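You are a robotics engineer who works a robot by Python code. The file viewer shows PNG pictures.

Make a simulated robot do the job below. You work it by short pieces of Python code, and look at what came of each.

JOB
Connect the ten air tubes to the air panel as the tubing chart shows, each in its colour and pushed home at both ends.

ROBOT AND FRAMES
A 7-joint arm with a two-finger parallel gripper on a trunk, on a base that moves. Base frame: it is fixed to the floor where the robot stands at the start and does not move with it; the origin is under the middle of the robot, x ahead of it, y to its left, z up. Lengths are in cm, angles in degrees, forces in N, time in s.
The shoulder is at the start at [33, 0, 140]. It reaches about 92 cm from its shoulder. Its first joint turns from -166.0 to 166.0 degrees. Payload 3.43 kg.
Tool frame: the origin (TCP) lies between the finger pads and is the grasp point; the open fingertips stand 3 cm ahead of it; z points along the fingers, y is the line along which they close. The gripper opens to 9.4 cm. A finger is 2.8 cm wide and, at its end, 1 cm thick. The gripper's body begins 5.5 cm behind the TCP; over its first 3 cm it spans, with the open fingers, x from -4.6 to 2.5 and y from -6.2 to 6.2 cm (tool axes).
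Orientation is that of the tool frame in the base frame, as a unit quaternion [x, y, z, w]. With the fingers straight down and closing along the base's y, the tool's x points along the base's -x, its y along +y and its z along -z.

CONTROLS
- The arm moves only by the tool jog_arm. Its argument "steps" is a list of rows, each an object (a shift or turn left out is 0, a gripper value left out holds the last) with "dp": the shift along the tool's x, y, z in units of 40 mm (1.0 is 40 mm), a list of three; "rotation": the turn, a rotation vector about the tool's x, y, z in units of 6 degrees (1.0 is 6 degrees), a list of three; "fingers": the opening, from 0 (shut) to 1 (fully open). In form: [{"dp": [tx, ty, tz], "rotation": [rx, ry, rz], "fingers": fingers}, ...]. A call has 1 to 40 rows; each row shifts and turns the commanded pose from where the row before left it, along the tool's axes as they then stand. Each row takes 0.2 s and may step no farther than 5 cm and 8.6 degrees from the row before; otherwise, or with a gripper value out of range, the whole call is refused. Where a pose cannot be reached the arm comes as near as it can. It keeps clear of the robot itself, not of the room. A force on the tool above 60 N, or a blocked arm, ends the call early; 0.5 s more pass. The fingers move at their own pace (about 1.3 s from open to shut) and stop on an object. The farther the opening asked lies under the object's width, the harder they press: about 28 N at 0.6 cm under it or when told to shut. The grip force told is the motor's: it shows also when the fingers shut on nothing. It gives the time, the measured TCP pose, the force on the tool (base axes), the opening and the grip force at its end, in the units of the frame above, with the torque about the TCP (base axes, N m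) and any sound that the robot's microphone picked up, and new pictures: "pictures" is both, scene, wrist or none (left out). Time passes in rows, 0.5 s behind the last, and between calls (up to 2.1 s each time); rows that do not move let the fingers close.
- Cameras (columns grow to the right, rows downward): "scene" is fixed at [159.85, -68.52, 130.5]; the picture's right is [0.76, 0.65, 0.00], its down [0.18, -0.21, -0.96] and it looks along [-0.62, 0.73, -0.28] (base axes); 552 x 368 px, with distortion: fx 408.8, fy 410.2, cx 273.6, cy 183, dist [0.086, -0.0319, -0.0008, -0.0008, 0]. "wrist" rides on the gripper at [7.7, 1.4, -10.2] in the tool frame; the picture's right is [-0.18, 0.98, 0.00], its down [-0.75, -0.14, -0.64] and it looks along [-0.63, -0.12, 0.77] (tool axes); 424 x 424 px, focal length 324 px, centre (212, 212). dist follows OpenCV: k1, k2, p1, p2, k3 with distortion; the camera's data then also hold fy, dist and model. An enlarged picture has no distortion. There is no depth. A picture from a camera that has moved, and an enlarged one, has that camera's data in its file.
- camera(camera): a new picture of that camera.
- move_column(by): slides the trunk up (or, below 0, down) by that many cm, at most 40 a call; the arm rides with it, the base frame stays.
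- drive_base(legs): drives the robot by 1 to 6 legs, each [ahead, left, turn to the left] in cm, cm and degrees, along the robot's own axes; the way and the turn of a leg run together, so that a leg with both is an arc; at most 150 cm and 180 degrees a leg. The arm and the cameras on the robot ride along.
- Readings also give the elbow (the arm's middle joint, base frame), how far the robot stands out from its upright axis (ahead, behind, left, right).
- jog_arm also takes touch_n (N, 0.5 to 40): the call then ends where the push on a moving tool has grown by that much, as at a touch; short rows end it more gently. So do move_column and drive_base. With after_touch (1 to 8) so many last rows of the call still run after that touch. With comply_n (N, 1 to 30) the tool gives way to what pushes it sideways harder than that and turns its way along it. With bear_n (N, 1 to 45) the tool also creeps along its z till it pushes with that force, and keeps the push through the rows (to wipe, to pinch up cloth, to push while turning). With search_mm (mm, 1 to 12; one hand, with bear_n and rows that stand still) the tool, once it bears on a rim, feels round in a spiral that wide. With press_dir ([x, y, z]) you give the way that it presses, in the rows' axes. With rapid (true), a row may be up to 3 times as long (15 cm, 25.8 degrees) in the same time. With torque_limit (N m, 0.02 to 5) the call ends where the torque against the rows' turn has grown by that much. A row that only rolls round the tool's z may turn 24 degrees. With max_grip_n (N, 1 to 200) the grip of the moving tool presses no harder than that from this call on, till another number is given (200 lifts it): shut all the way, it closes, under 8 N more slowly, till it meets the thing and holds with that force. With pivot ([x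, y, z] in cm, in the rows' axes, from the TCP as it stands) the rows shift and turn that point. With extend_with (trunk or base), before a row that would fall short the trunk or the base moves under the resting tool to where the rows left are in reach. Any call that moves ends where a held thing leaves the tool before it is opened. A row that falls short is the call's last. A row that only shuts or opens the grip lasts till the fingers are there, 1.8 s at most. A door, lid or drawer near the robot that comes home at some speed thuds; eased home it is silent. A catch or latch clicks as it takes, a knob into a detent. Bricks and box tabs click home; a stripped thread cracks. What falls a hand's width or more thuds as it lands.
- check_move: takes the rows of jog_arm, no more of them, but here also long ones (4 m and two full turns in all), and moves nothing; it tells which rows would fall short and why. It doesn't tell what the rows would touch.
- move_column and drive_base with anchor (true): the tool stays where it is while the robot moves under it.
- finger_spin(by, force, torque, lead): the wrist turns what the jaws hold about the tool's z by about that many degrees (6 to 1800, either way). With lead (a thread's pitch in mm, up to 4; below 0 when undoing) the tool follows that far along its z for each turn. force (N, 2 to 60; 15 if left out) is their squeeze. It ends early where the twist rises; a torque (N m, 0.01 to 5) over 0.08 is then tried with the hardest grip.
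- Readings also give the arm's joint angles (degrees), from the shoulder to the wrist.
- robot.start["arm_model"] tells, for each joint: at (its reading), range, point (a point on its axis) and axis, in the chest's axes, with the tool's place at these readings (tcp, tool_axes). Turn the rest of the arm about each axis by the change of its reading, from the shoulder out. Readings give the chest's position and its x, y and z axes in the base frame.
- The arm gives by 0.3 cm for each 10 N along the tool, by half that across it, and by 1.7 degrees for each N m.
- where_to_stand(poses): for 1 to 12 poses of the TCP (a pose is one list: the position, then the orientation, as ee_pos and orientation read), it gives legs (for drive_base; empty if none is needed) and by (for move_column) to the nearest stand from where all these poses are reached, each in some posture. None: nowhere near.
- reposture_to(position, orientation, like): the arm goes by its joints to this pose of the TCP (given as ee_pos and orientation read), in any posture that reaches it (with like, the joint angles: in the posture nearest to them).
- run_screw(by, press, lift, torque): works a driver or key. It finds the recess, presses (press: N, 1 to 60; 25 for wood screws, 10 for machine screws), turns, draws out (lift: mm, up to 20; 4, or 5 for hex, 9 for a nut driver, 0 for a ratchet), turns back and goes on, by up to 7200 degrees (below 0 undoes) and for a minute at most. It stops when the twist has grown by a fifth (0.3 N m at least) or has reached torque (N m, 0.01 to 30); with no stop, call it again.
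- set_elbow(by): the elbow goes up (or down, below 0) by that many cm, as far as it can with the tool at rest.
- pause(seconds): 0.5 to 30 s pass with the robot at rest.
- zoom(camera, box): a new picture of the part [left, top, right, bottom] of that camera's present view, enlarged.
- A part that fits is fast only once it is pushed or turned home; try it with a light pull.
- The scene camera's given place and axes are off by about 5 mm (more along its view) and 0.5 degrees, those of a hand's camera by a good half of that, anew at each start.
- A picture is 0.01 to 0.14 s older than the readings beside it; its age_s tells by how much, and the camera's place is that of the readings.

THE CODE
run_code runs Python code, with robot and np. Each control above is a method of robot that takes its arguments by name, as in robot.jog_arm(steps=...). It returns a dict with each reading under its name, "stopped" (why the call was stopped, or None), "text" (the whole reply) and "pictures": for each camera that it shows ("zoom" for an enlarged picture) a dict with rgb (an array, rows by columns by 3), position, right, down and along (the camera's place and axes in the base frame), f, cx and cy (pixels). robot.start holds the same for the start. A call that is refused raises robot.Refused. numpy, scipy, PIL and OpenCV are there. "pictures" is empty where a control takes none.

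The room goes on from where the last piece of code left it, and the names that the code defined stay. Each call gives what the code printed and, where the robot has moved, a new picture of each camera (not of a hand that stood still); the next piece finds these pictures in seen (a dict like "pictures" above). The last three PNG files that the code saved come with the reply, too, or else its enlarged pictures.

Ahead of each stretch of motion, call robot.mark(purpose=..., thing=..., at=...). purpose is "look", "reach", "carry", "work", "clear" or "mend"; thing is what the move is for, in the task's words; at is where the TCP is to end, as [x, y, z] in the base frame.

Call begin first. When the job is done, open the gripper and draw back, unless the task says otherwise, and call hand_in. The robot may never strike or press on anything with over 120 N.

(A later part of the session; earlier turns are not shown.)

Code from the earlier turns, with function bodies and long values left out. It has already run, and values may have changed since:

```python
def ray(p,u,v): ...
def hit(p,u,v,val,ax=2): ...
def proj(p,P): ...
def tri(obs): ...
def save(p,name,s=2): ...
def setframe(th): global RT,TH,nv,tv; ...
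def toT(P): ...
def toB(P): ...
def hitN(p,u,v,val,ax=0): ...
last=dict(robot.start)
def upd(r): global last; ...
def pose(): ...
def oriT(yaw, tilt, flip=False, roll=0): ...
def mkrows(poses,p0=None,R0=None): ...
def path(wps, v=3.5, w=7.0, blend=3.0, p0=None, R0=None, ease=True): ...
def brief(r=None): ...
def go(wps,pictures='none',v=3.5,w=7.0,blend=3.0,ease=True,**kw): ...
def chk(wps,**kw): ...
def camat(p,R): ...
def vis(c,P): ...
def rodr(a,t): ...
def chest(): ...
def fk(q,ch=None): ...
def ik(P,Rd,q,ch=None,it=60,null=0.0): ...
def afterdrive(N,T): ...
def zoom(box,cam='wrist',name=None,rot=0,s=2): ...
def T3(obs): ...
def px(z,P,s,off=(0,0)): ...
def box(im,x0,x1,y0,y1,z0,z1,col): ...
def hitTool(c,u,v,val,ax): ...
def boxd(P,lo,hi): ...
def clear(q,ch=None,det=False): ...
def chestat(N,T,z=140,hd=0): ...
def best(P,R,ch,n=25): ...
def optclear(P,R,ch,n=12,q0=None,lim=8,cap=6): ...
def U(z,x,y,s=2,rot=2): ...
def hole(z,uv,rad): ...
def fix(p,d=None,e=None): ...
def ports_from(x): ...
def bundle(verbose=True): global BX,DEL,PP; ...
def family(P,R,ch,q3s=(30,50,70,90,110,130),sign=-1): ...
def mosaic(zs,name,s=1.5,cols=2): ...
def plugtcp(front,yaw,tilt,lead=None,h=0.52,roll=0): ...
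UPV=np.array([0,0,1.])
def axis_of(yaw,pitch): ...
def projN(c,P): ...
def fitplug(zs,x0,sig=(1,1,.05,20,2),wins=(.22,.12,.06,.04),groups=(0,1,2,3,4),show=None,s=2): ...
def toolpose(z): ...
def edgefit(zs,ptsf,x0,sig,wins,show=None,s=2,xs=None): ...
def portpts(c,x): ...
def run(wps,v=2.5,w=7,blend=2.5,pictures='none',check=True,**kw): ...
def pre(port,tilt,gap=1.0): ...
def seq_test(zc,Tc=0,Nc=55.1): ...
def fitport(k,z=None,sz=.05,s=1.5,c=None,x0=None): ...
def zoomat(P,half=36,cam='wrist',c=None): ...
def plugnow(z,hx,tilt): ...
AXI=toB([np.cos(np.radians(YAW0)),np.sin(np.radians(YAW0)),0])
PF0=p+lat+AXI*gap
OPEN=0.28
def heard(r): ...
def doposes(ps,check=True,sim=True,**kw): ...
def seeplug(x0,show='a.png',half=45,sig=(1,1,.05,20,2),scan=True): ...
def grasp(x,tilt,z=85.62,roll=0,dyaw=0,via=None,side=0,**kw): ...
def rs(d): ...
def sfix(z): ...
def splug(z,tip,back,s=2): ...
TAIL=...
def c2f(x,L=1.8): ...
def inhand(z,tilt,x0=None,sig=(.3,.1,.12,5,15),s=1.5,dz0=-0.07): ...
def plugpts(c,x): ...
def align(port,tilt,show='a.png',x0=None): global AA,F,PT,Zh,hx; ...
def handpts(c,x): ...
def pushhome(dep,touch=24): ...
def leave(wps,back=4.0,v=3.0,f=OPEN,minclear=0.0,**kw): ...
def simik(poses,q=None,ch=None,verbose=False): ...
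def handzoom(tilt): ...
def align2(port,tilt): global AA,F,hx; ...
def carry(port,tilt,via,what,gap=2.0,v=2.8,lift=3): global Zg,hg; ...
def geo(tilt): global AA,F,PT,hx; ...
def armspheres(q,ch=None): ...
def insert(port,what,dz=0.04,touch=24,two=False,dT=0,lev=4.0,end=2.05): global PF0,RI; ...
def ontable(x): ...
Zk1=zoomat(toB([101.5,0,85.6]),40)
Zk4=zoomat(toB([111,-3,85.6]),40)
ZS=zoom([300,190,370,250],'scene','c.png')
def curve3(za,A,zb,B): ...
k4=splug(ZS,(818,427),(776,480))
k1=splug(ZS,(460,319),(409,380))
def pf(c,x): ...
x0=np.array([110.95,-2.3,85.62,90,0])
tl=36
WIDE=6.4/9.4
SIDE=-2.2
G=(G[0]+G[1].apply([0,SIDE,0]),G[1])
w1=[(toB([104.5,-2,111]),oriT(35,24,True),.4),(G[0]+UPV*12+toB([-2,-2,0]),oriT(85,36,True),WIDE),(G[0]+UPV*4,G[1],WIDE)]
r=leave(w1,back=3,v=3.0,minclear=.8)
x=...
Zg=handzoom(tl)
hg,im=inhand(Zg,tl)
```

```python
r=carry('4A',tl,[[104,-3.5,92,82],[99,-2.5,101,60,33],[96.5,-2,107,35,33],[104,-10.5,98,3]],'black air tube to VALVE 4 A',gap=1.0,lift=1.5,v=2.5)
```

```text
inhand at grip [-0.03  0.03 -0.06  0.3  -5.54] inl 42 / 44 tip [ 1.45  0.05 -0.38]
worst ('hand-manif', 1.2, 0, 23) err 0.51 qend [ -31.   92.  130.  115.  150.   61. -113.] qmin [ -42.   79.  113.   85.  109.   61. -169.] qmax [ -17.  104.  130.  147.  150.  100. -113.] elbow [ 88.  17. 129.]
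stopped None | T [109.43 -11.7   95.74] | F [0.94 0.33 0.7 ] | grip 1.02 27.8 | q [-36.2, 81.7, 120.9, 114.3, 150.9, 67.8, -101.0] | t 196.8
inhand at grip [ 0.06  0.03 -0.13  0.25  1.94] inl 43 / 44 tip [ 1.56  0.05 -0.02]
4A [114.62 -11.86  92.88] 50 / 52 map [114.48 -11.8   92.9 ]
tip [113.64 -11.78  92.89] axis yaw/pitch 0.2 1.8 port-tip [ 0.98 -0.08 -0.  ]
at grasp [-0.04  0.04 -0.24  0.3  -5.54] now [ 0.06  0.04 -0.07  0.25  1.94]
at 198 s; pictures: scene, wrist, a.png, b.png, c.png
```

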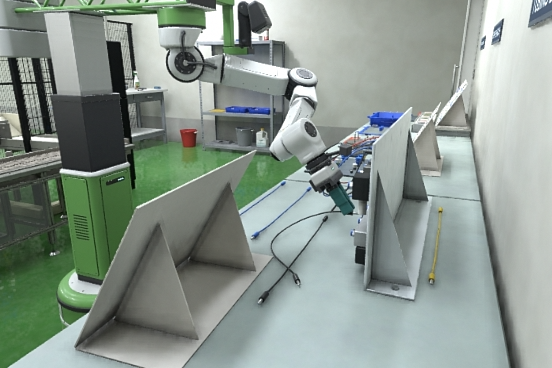

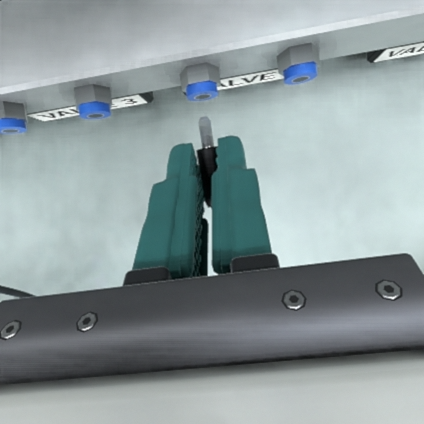

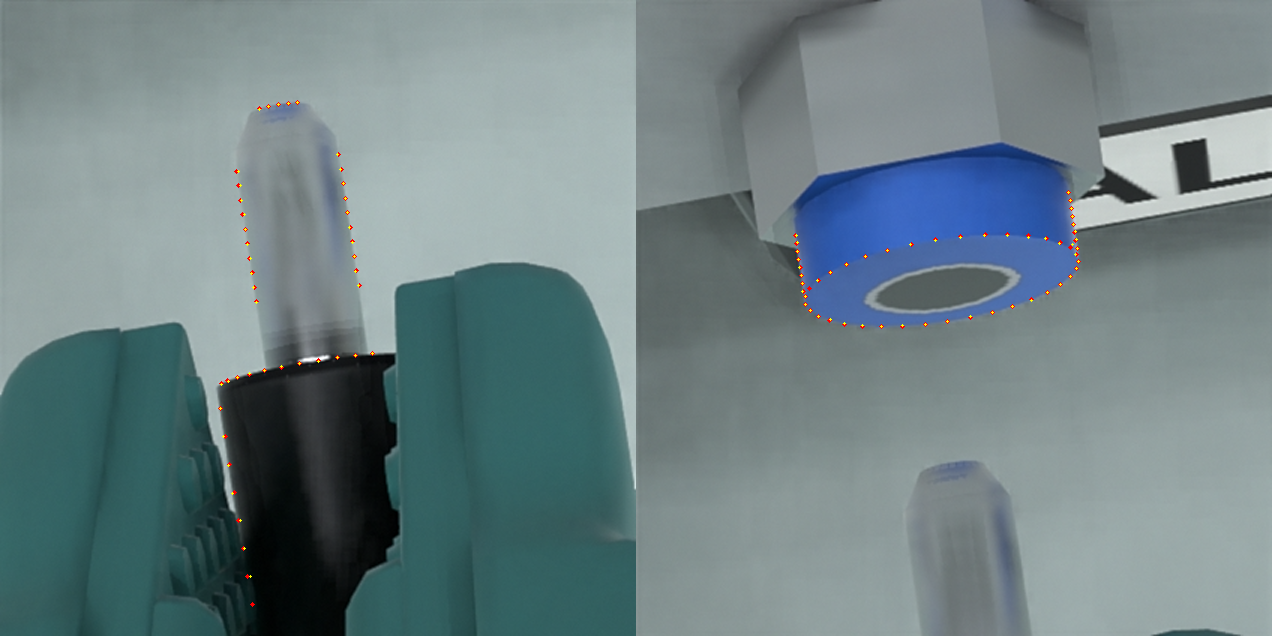

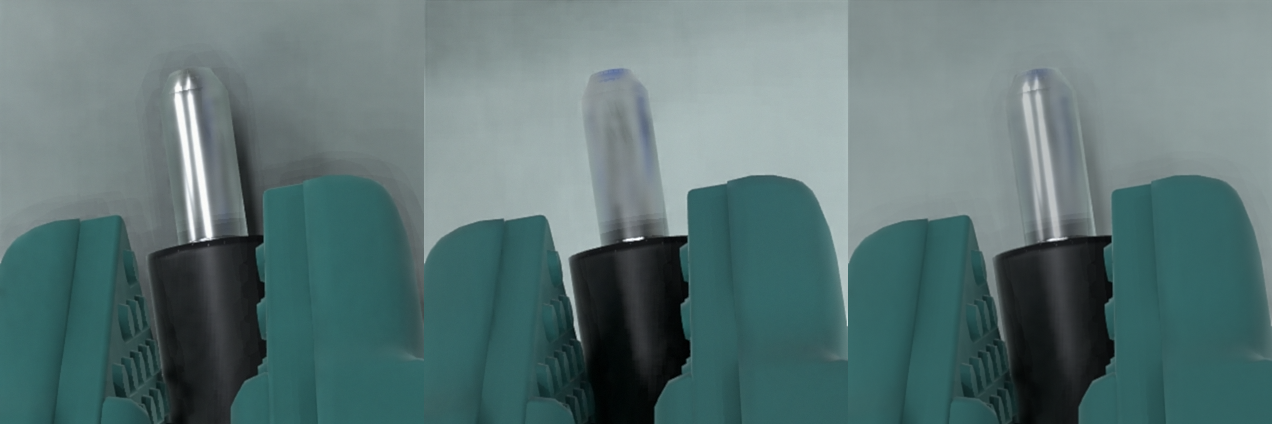

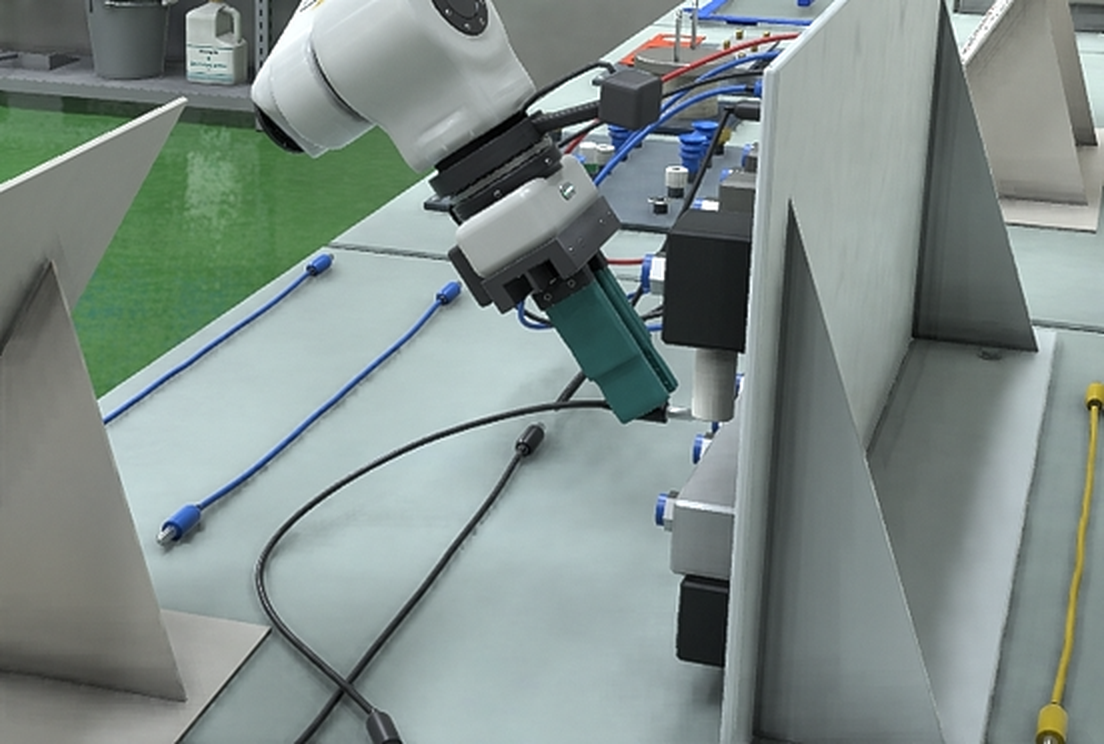

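```python
ok=insert('4A','black air tube into VALVE 4 A',dz=0.07)
zoom([150,80,270,200],name='a.png')
ZS=zoom([250,205,370,315],'scene','c.png')
```

```text
stopped None | T [111.95 -11.77  95.75] | F [-11.45   1.58   0.4 ] | grip 1.02 28.2 | q [-34.2, 82.3, 120.0, 109.3, 147.6, 64.7, -98.6] | t 200.3
4A ['heard: snap'] depth 1.54 [ 1.54  0.01 -0.06] M [-0.03, 0.28, 0.02]
at 200 s; pictures: scene, wrist, a.png, c.png
```

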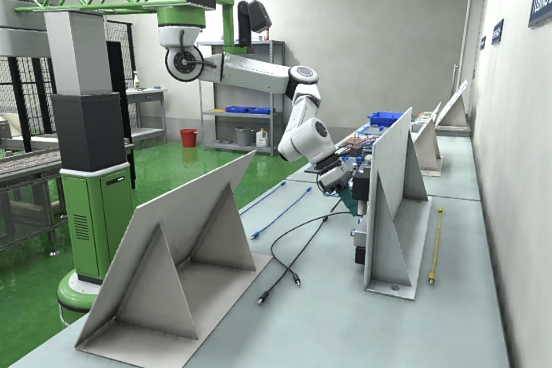

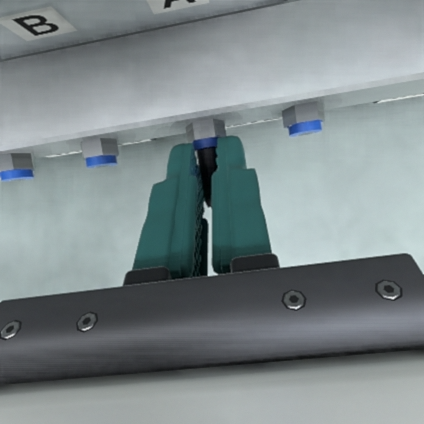

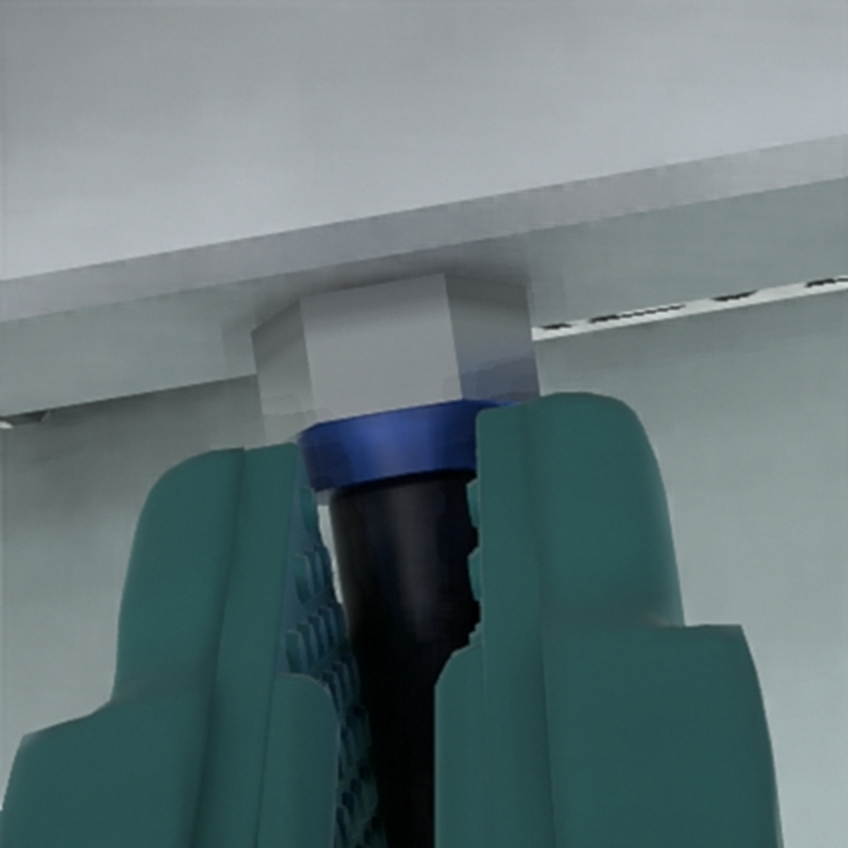

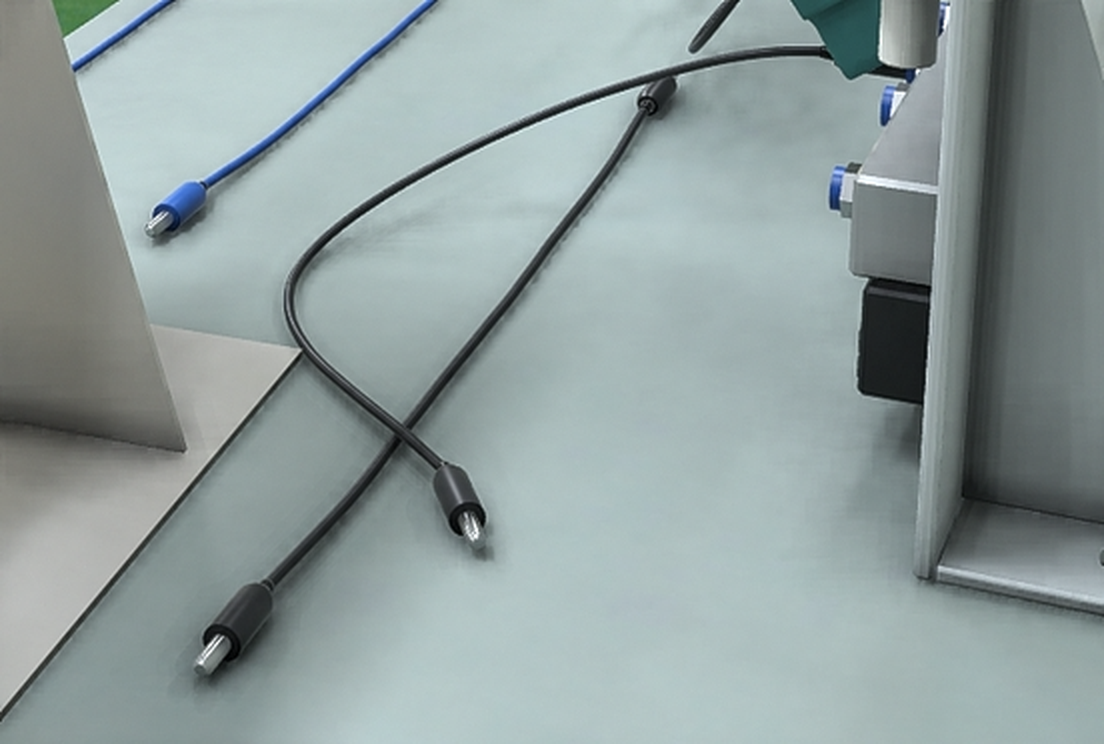

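```python
TAIL['k4']=splug(ZS,(477,542),(443,467));TAIL['k1']=splug(ZS,(201,670),(268,588));print(TAIL['k4'],TAIL['k1'])
x0=np.array([101.25,1.55,85.62,90.5,0]);tl=36
G=plugtcp(x0[:3],x0[3],tl);H=G[0]+UPV*4+toB([-.3,-1.8,0])
w1=[(toB([103.5,-8,99]),oriT(50,34,True),.25),(H+UPV*2.5+toB([0,-1.5,0]),oriT(86,36,True),.25),(H,G[1],.25)]
robot.mark(purpose='reach',thing='black air tube',at=G[0].tolist())
r=leave(w1,back=3.5,v=3.0,f=.25,minclear=.8)
plugpts.ahead=False
if r: x=ontable(seeplug(x0,sig=(1,1,.3,20,4),half=50));print(x);ZS=zoom([300,180,370,250],'scene','c.png')
```

```text
[105.82 -37.91  85.62 -57.45   0.  ] [101.81 -47.46  85.62 -90.22   0.  ]
worst ('hand-cyl', 4.9, 0, 13) err 0.05 qend [ -32.   69.  109.  106.  122.  114. -170.] qmin [ -35.   69.  107.  106.  121.   85. -170.] qmax [ -31.   82.  115.  119.  143.  115. -115.] elbow [ 86.  15. 116.]
stopped None | T [101.23  -2.73  92.37] | F [-0.81 -0.59  0.  ] | grip 2.4 0.0 | q [-30.7, 74.0, 112.5, 106.3, 117.2, 109.7, -172.1] | t 204.9
plug [101.35   1.76  85.05  90.27   1.61] 65 / 75
[101.38   1.67  85.55  90.27   1.61]
at 205 s; pictures: scene, wrist, a.png, c.png
```

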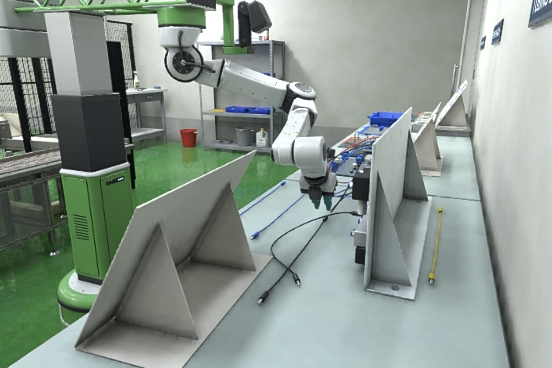

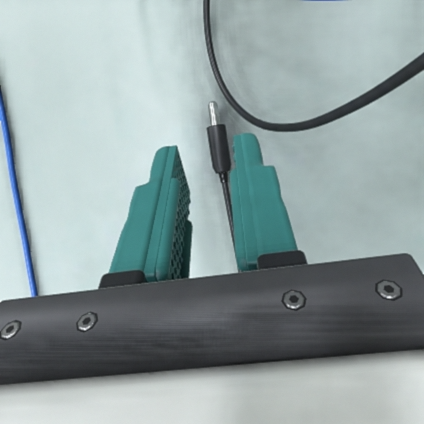

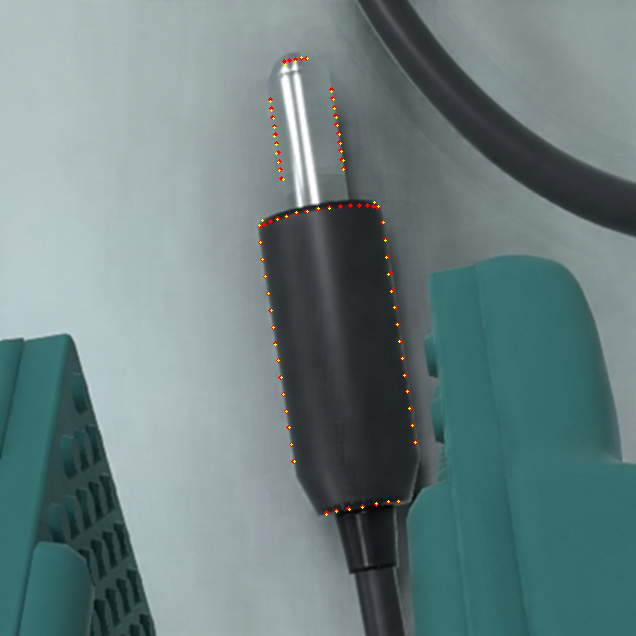

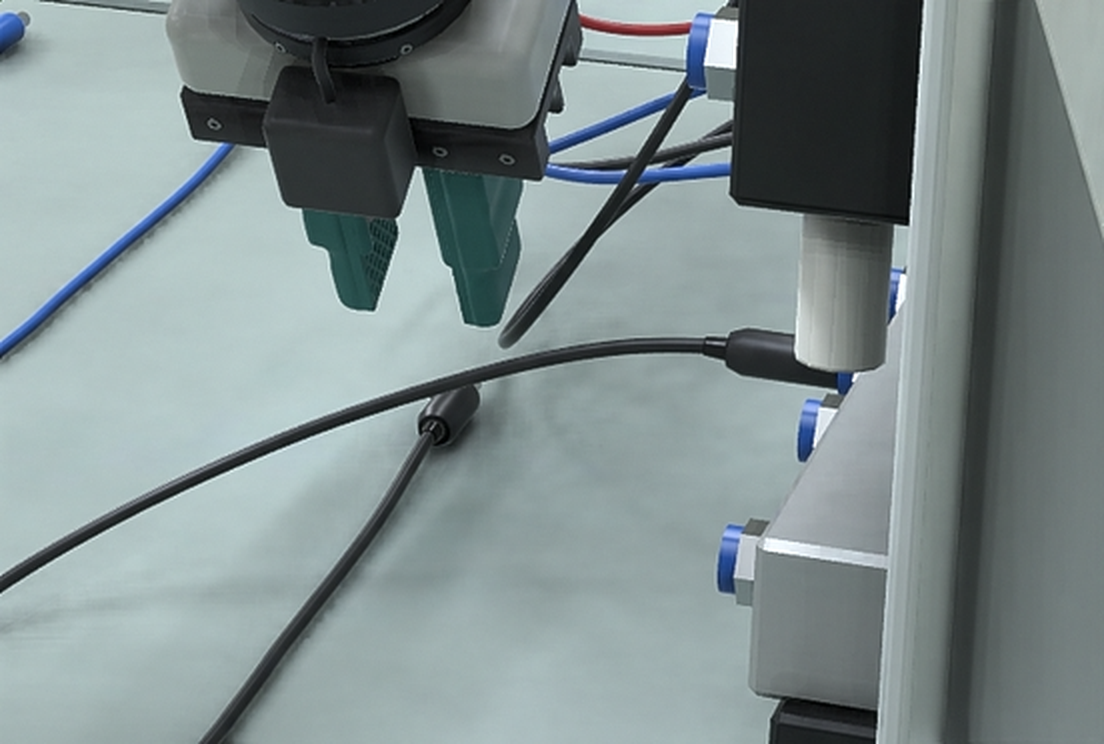

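```python
def grasp(x,tilt,z=85.62,roll=0,dyaw=0,side=0,slant=0,**kw):
    G=plugtcp([x[0],x[1],z],x[3]+dyaw,tilt,roll=roll,**kw);G=(G[0]+G[1].apply([0,side,0]),G[1]);p,R=pose();hgt=p[2]-G[0][2]
    b=-axis_of(x[3]+dyaw,0)*slant;h=min(2.2,hgt*.6)
    w=[(G[0]+(UPV+b)*h,G[1],None),(G[0]+(UPV+b*.5)*.45,G[1],None)]
    ps=path(w,v=1.0,blend=.8,ease=False)+[(G[0]+UPV*d,G[1],None) for d in(.2,.07,-.05,-.15,-.24)]
    r=doposes(ps,sim=False,touch_n=2.0)
    if r is None: return None
    dz=pose()[0][2]-G[0][2];print('height off',round(dz,2))
    if dz>.3: print('stopped high');return None
    R=pose()[1];rows=[{'dp':(R.inv().apply(UPV*.04)/4).tolist(),'fingers':0.0},{'fingers':0.0}]
    r=upd(robot.jog_arm(steps=rows))
    if last['grip_width']>1.3 or last['finger_force']<20: r=upd(robot.jog_arm(steps=[{'fingers':0.0}]))
    brief(r)
    ok=0.95<last['grip_width']<1.25 and last['finger_force']>20
    print('grasp ok' if ok else 'GRASP BAD',toT(G[0]));return ok
robot.mark(purpose='reach',thing='black air tube',at=G[0].tolist())
if grasp(x,tl,side=-0.15,slant=.45):
    r=carry('3B',tl,[[97.5,0.5,92,75,34],[94,1.5,100,50,30],[96,0,103,25,30],[105,-5.5,96.5,2]],'black air tube to VALVE 3 B',gap=1.0,lift=1.0,v=2.5)
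```

```text
stopped stopped in row 9: the force on the tool changed by as much as was asked; the commanded pose now lies on the row's line, as far along as the tool got | T [101.14  -1.11  88.12] | F [0.72 0.62 1.4 ] | grip 2.41 0.5 | q [-31.6, 71.7, 117.0, 102.7, 121.5, 105.2, -170.9] | t 208.1
height off -0.23
stopped None | T [101.26  -1.04  88.26] | F [-0.05 -0.51 -0.2 ] | grip 1.01 27.8 | q [-31.6, 71.7, 116.9, 102.6, 121.2, 105.3, -171.0] | t 209.3
grasp ok [101.24  -1.03  88.35]
inhand at grip [ 0.08  0.02 -0.16  0.68  4.08] inl 44 / 44 tip [1.57 0.06 0.07]
worst ('hand-cyl', 2.9, 20, 21) err 2.12 qend [ -42.   87.  126.  116.  152.   61. -102.] qmin [ -52.   72.  116.  104.  121.   61. -171.] qmax [ -32.   94.  126.  147.  154.  108. -102.] elbow [ 85.  22. 126.]
would fall short: row 10, 11 (row 10: joint 4, 6 at its end (1 is at the shoulder); short by 0.5 cm and 3.0 degrees; another posture of the arm reaches the last pose; with extend_with the robot looks for a place from which the rows are in reach)
at 209 s; pictures: scene, wrist, 322_zoom.png
```

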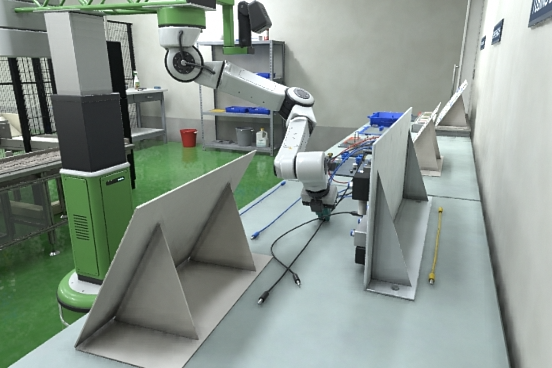

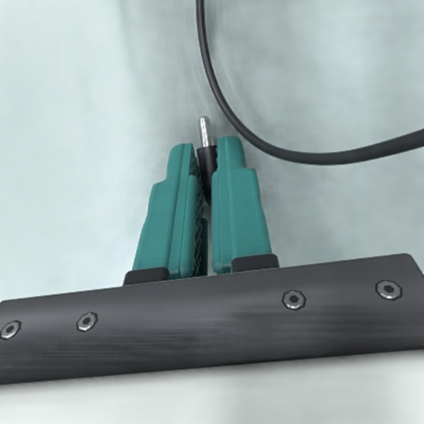

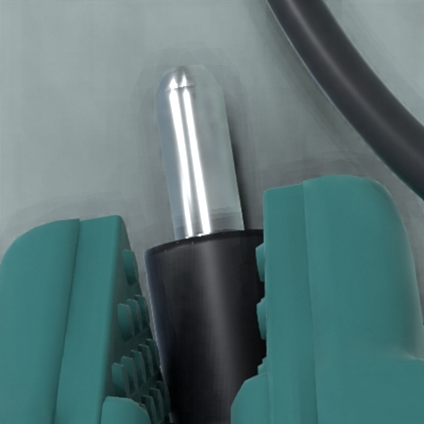

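```python
r=carry('3B',tl,[[96.5,2.5,88,88,35],[92.5,9,90,80,32],[94,7,95,55,27],[100,-1,97,22,28],[106.5,-5.8,95,2]],'black air tube to VALVE 3 B',gap=1.0,lift=0.8,v=2.5)
```

```text
inhand at grip [ 0.    0.07  0.01  0.24 -6.76] inl 42 / 44 tip [ 1.48  0.08 -0.38]
worst ('hand-cyl', 2.9, 21, 22) err 0.06 qend [ -41.   88.  127.  116.  152.   60. -104.] qmin [ -56.   70.  116.  104.  121.   60. -172.] qmax [ -32.   90.  127.  141.  154.  111. -104.] elbow [ 85.  22. 127.]
stopped None | T [109.26  -6.45  95.74] | F [-0.2   0.38  0.1 ] | grip 1.01 28.2 | q [-43.5, 83.0, 122.5, 116.7, 152.7, 64.3, -97.9] | t 214.1
inhand at grip [ 0.06  0.02 -0.2   0.7   4.14] inl 44 / 44 tip [1.55 0.07 0.04]
3B [114.63  -6.52  92.84] 51 / 52 map [114.51  -6.41  92.9 ]
tip [113.41  -6.71  93.1 ] axis yaw/pitch 0.3 4.2 port-tip [ 1.21  0.19 -0.26]
at grasp [-0.01  0.08 -0.2   0.24 -6.76] now [ 0.06  0.05 -0.07  0.7   4.14]
at 214 s; pictures: scene, wrist, a.png, b.png, c.png
```

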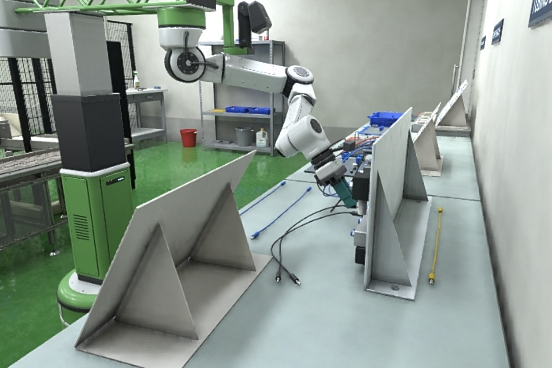

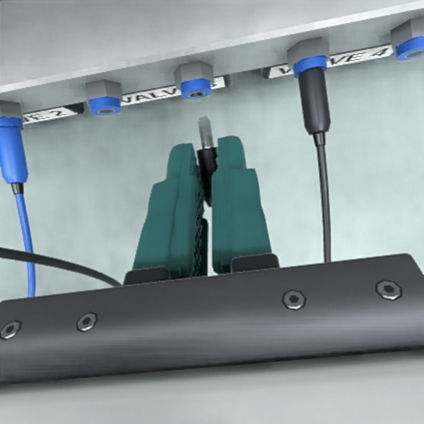

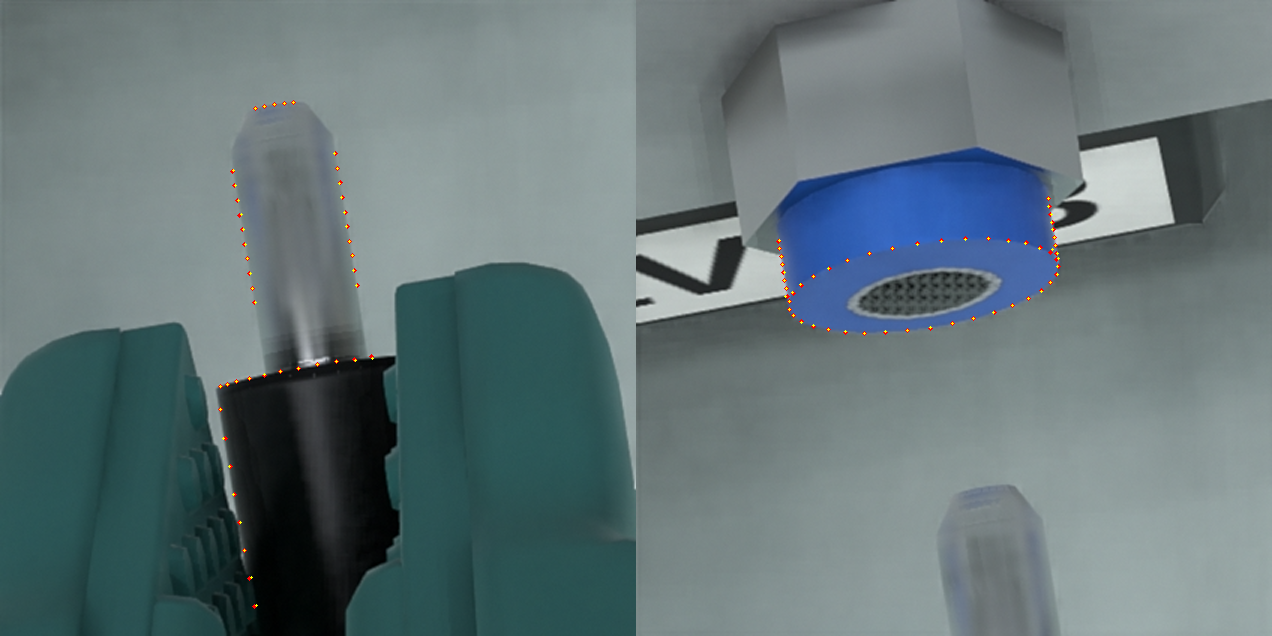

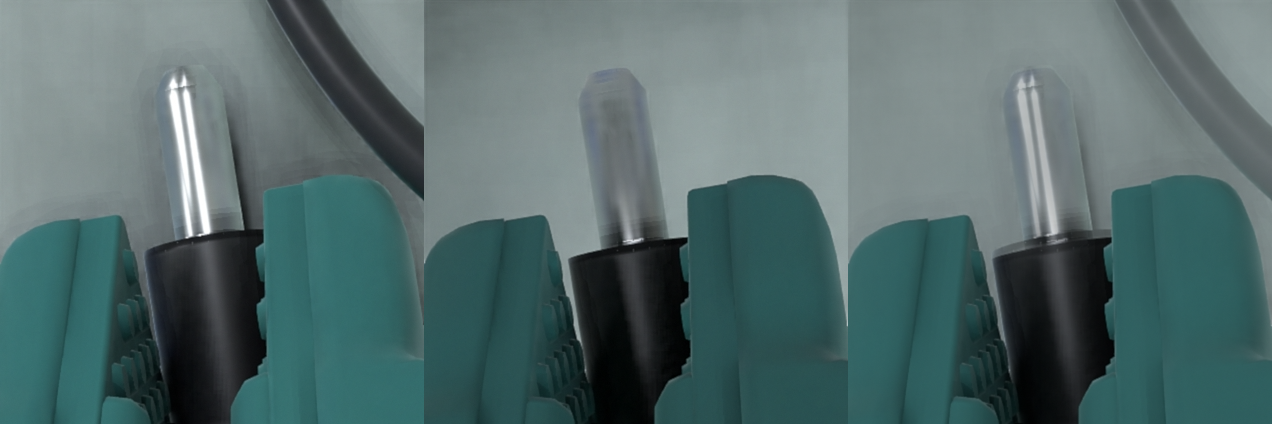

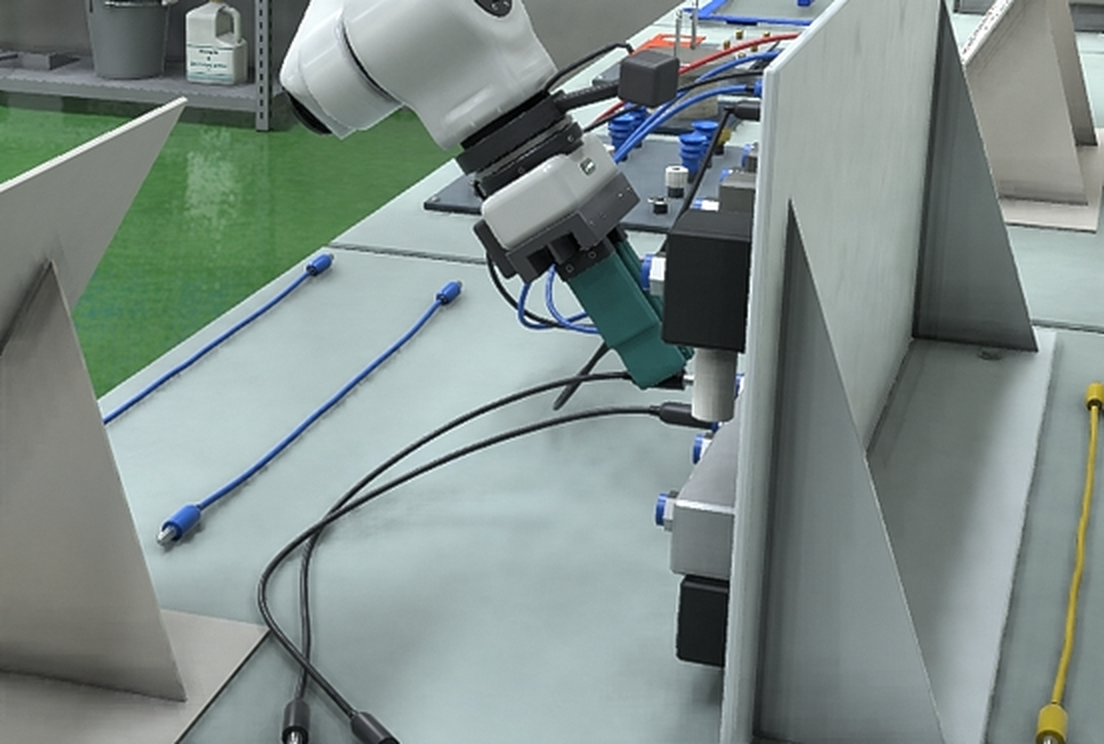

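```python
ok=insert('3B','black air tube into VALVE 3 B',dz=0.11,lev=6,two=True,end=2.15)
zoom([150,80,270,200],name='a.png')
ZS=zoom([240,205,340,295],'scene','c.png')
```

```text
stopped None | T [110.89  -6.29  95.64] | F [-4.92 -0.67  0.1 ] | grip 1.01 28.0 | q [-42.3, 83.4, 122.3, 113.3, 151.0, 61.7, -96.7] | t 215.9
first stage depth 0.41 []
stopped None | T [112.04  -6.35  95.8 ] | F [-17.53   3.57   3.8 ] | grip 1.01 28.4 | q [-41.2, 83.6, 121.5, 111.2, 148.8, 60.8, -95.3] | t 217.2
3B ['heard: snap'] depth 1.56 [ 1.56 -0.09  0.21] M [-0.01, 0.49, 0.12]
at 217 s; pictures: scene, wrist, a.png, c.png
```

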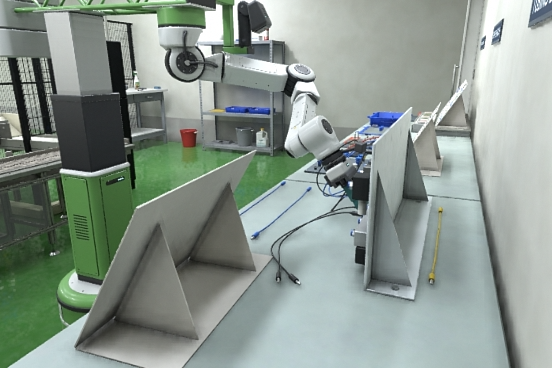

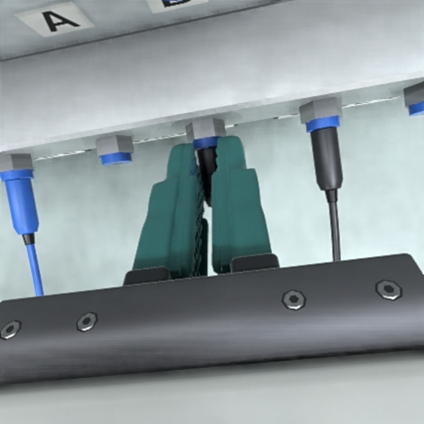

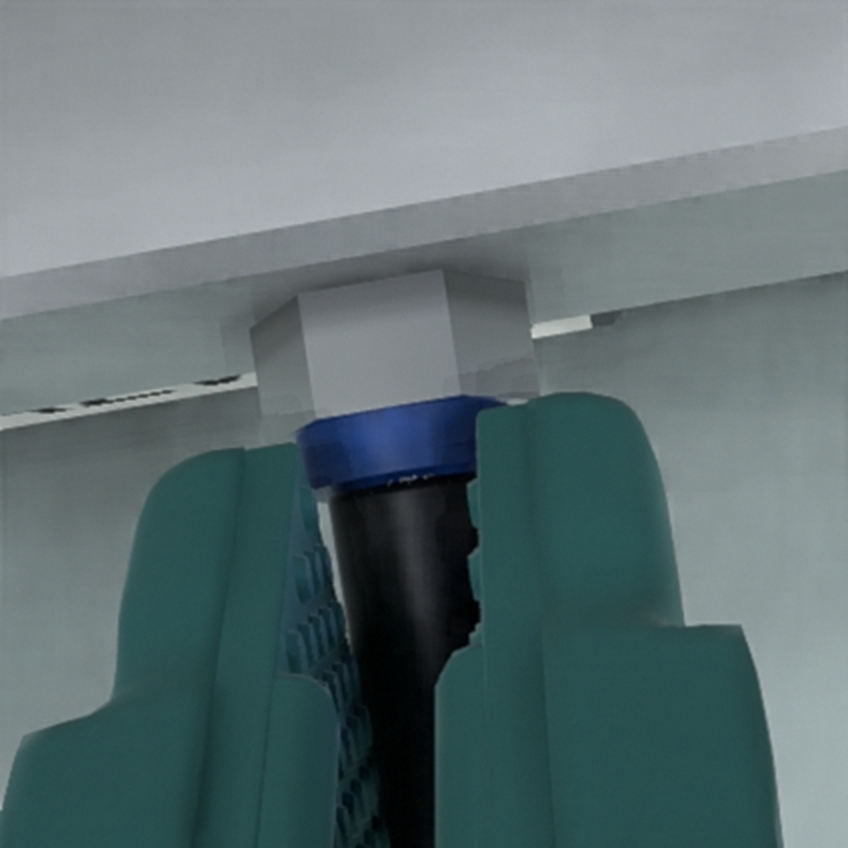

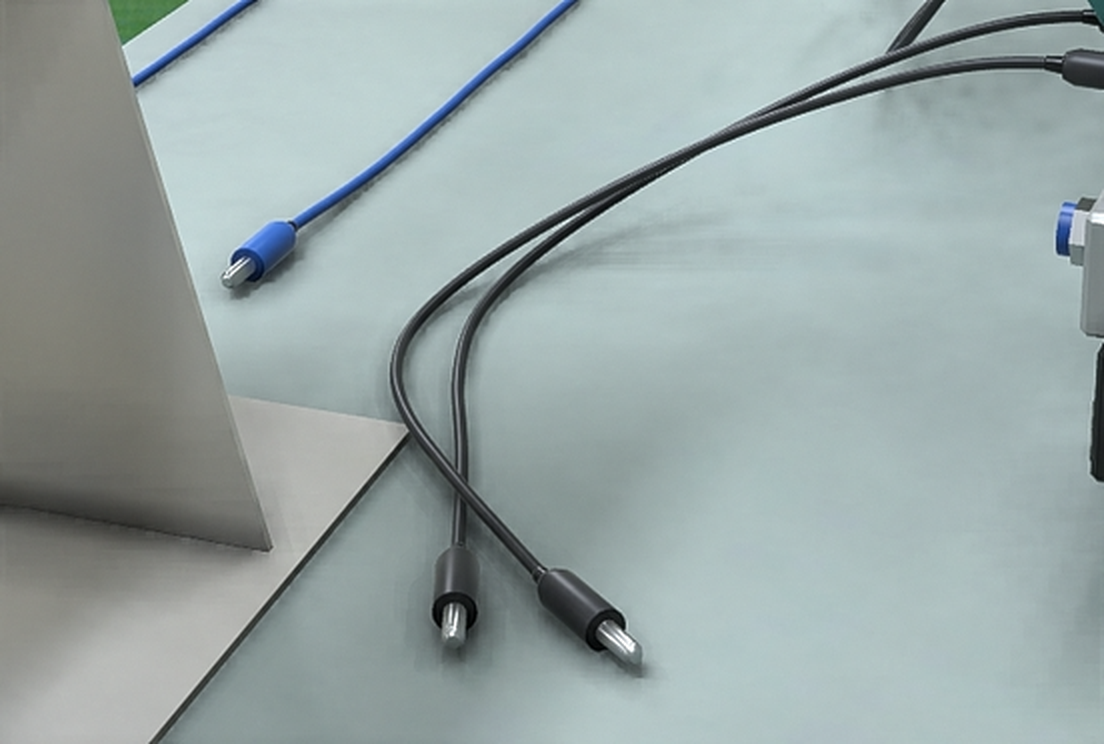

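```python
za=zoom([180,115,235,170]);p,R=pose()
r=upd(robot.jog_arm(steps=mkrows([(p+AXI*.15+UPV*.04,R,None),(p+AXI*.3+UPV*.08,R,None)])));brief(r);print(heard(r),(pose()[0]-PF0)@AXI)
zb=zoom([180,115,235,170]);mosaic([za,zb],'a.png',1.5)
```

```text
stopped None | T [112.07  -6.36  95.83] | F [-22.98   3.91   2.8 ] | grip 1.01 27.8 | q [-41.1, 83.8, 121.3, 111.1, 147.9, 60.7, -94.9] | t 217.8
[] 1.5899033401023672
at 218 s; pictures: scene, wrist, a.png
```

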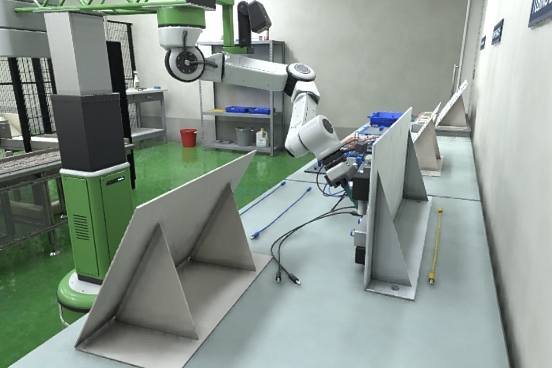

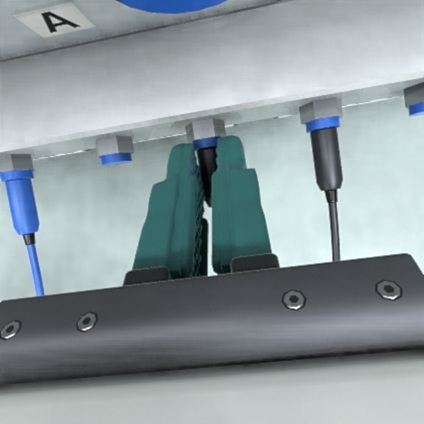

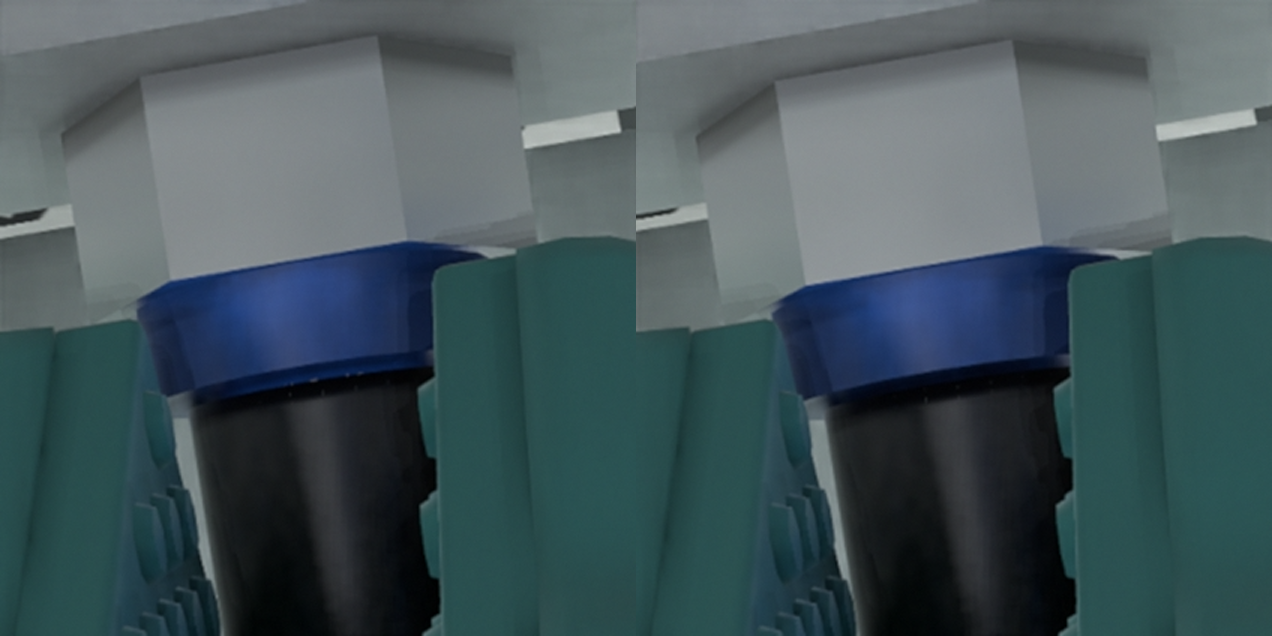

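```python
x0=splug(ZS,(229,283),(291,225))+[.1,0,0,0,0];print(x0);tl=36
G=plugtcp(x0[:3],x0[3],tl)
w1=[(toB([97,-13,99]),oriT(-45,32,True),OPEN),(G[0]+UPV*4,G[1],OPEN)]
robot.mark(purpose='reach',thing='blue air tube',at=G[0].tolist())
r=leave(w1,back=3.5,v=3.0,minclear=.8)
plugpts.ahead=False
if r: x=ontable(seeplug(x0,sig=(1,1,.3,20,4),half=50));print(x)
```

```text
[ 87.12 -20.02  85.62 -88.41   0.  ]
worst ('hand-cyl', 7.7, 0, 13) err 0.03 qend [-39.  93. 144. 130. 162.  17. -45.] qmin [-47.  90. 123. 126. 150.  17. -87.] qmax [-39.  94. 144. 134. 162.  57. -45.] elbow [ 85.  22. 129.]
stopped None | T [ 87.14 -17.15  92.26] | F [ 0.53  0.36 -0.8 ] | grip 2.59 0.1 | q [-49.3, 81.3, 132.5, 134.3, 136.1, 32.6, -13.1] | t 222.4
plug [ 87.2  -20.33  85.39 -90.35   0.36] 74 / 75
[ 87.19 -20.31  85.55 -90.35   0.36]
at 222 s; pictures: scene, wrist, a.png
```

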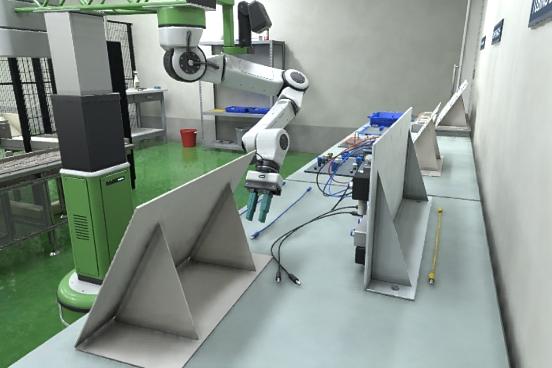

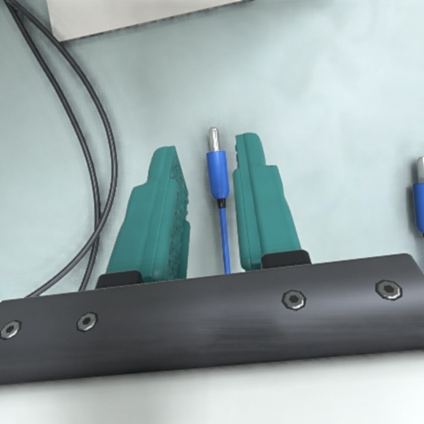

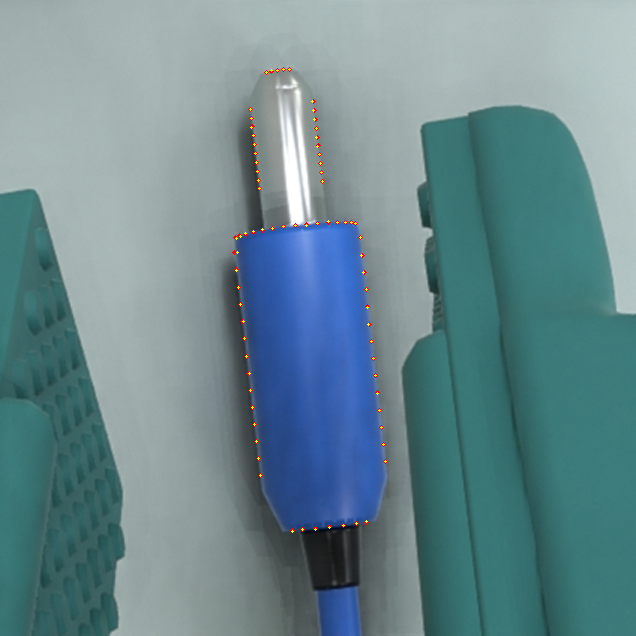

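```python
robot.mark(purpose='reach',thing='blue air tube',at=G[0].tolist())
if grasp(x,tl):
    r=carry('4B',tl,[[94,-20.5,94,-65,33],[102,-18,96,-20,33],[108,-16.5,94.5,-2]],'blue air tube to VALVE 4 B',gap=1.0,lift=2.5,v=2.5)
```

```text
stopped stopped in row 9: the force on the tool changed by as much as was asked; the commanded pose now lies on the row's line, as far along as the tool got | T [ 87.31 -17.82  88.27] | F [-0.29  0.41  1.  ] | grip 2.59 0.4 | q [-50.7, 73.3, 132.1, 129.5, 133.4, 35.9, -2.9] | t 225.7
height off -0.08
stopped None | T [ 87.28 -17.81  88.27] | F [0.13 0.07 0.9 ] | grip 0.99 28.3 | q [-50.8, 73.2, 132.1, 129.5, 133.5, 35.9, -3.0] | t 227.5
grasp ok [ 87.2  -17.62  88.35]
inhand at grip [-0.18  0.02 -0.06  0.38  1.2 ] inl 42 / 44 tip [1.32 0.04 0.01]
worst ('hand-cyl', 2.9, 17, 18) err 0.02 qend [-35.  56. 100. 110. 160.  85. -78.] qmin [-53.  56. 100. 110. 133.  36. -79.] qmax [-35.  75. 131. 136. 161.  89.  -3.] elbow [ 82.  14. 109.]
stopped None | T [109.17 -16.32  95.75] | F [-0.39  0.44  0.  ] | grip 0.99 28.2 | q [-34.5, 55.3, 99.8, 110.2, 160.8, 85.6, -77.5] | t 231.7
inhand at grip [-0.17  0.04 -0.21 -0.28  1.15] inl 43 / 44 tip [ 1.33  0.03 -0.14]
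4B [114.48 -16.34  92.89] 51 / 52 map [114.46 -16.41  92.9 ]
tip [112.98 -16.37  92.88] axis yaw/pitch -0.6 1.0 port-tip [1.5  0.03 0.02]
at grasp [-0.18  0.03 -0.02  0.38  1.2 ] now [-0.17  0.04 -0.17 -0.28  1.15]
at 232 s; pictures: scene, wrist, a.png, b.png, c.png
```

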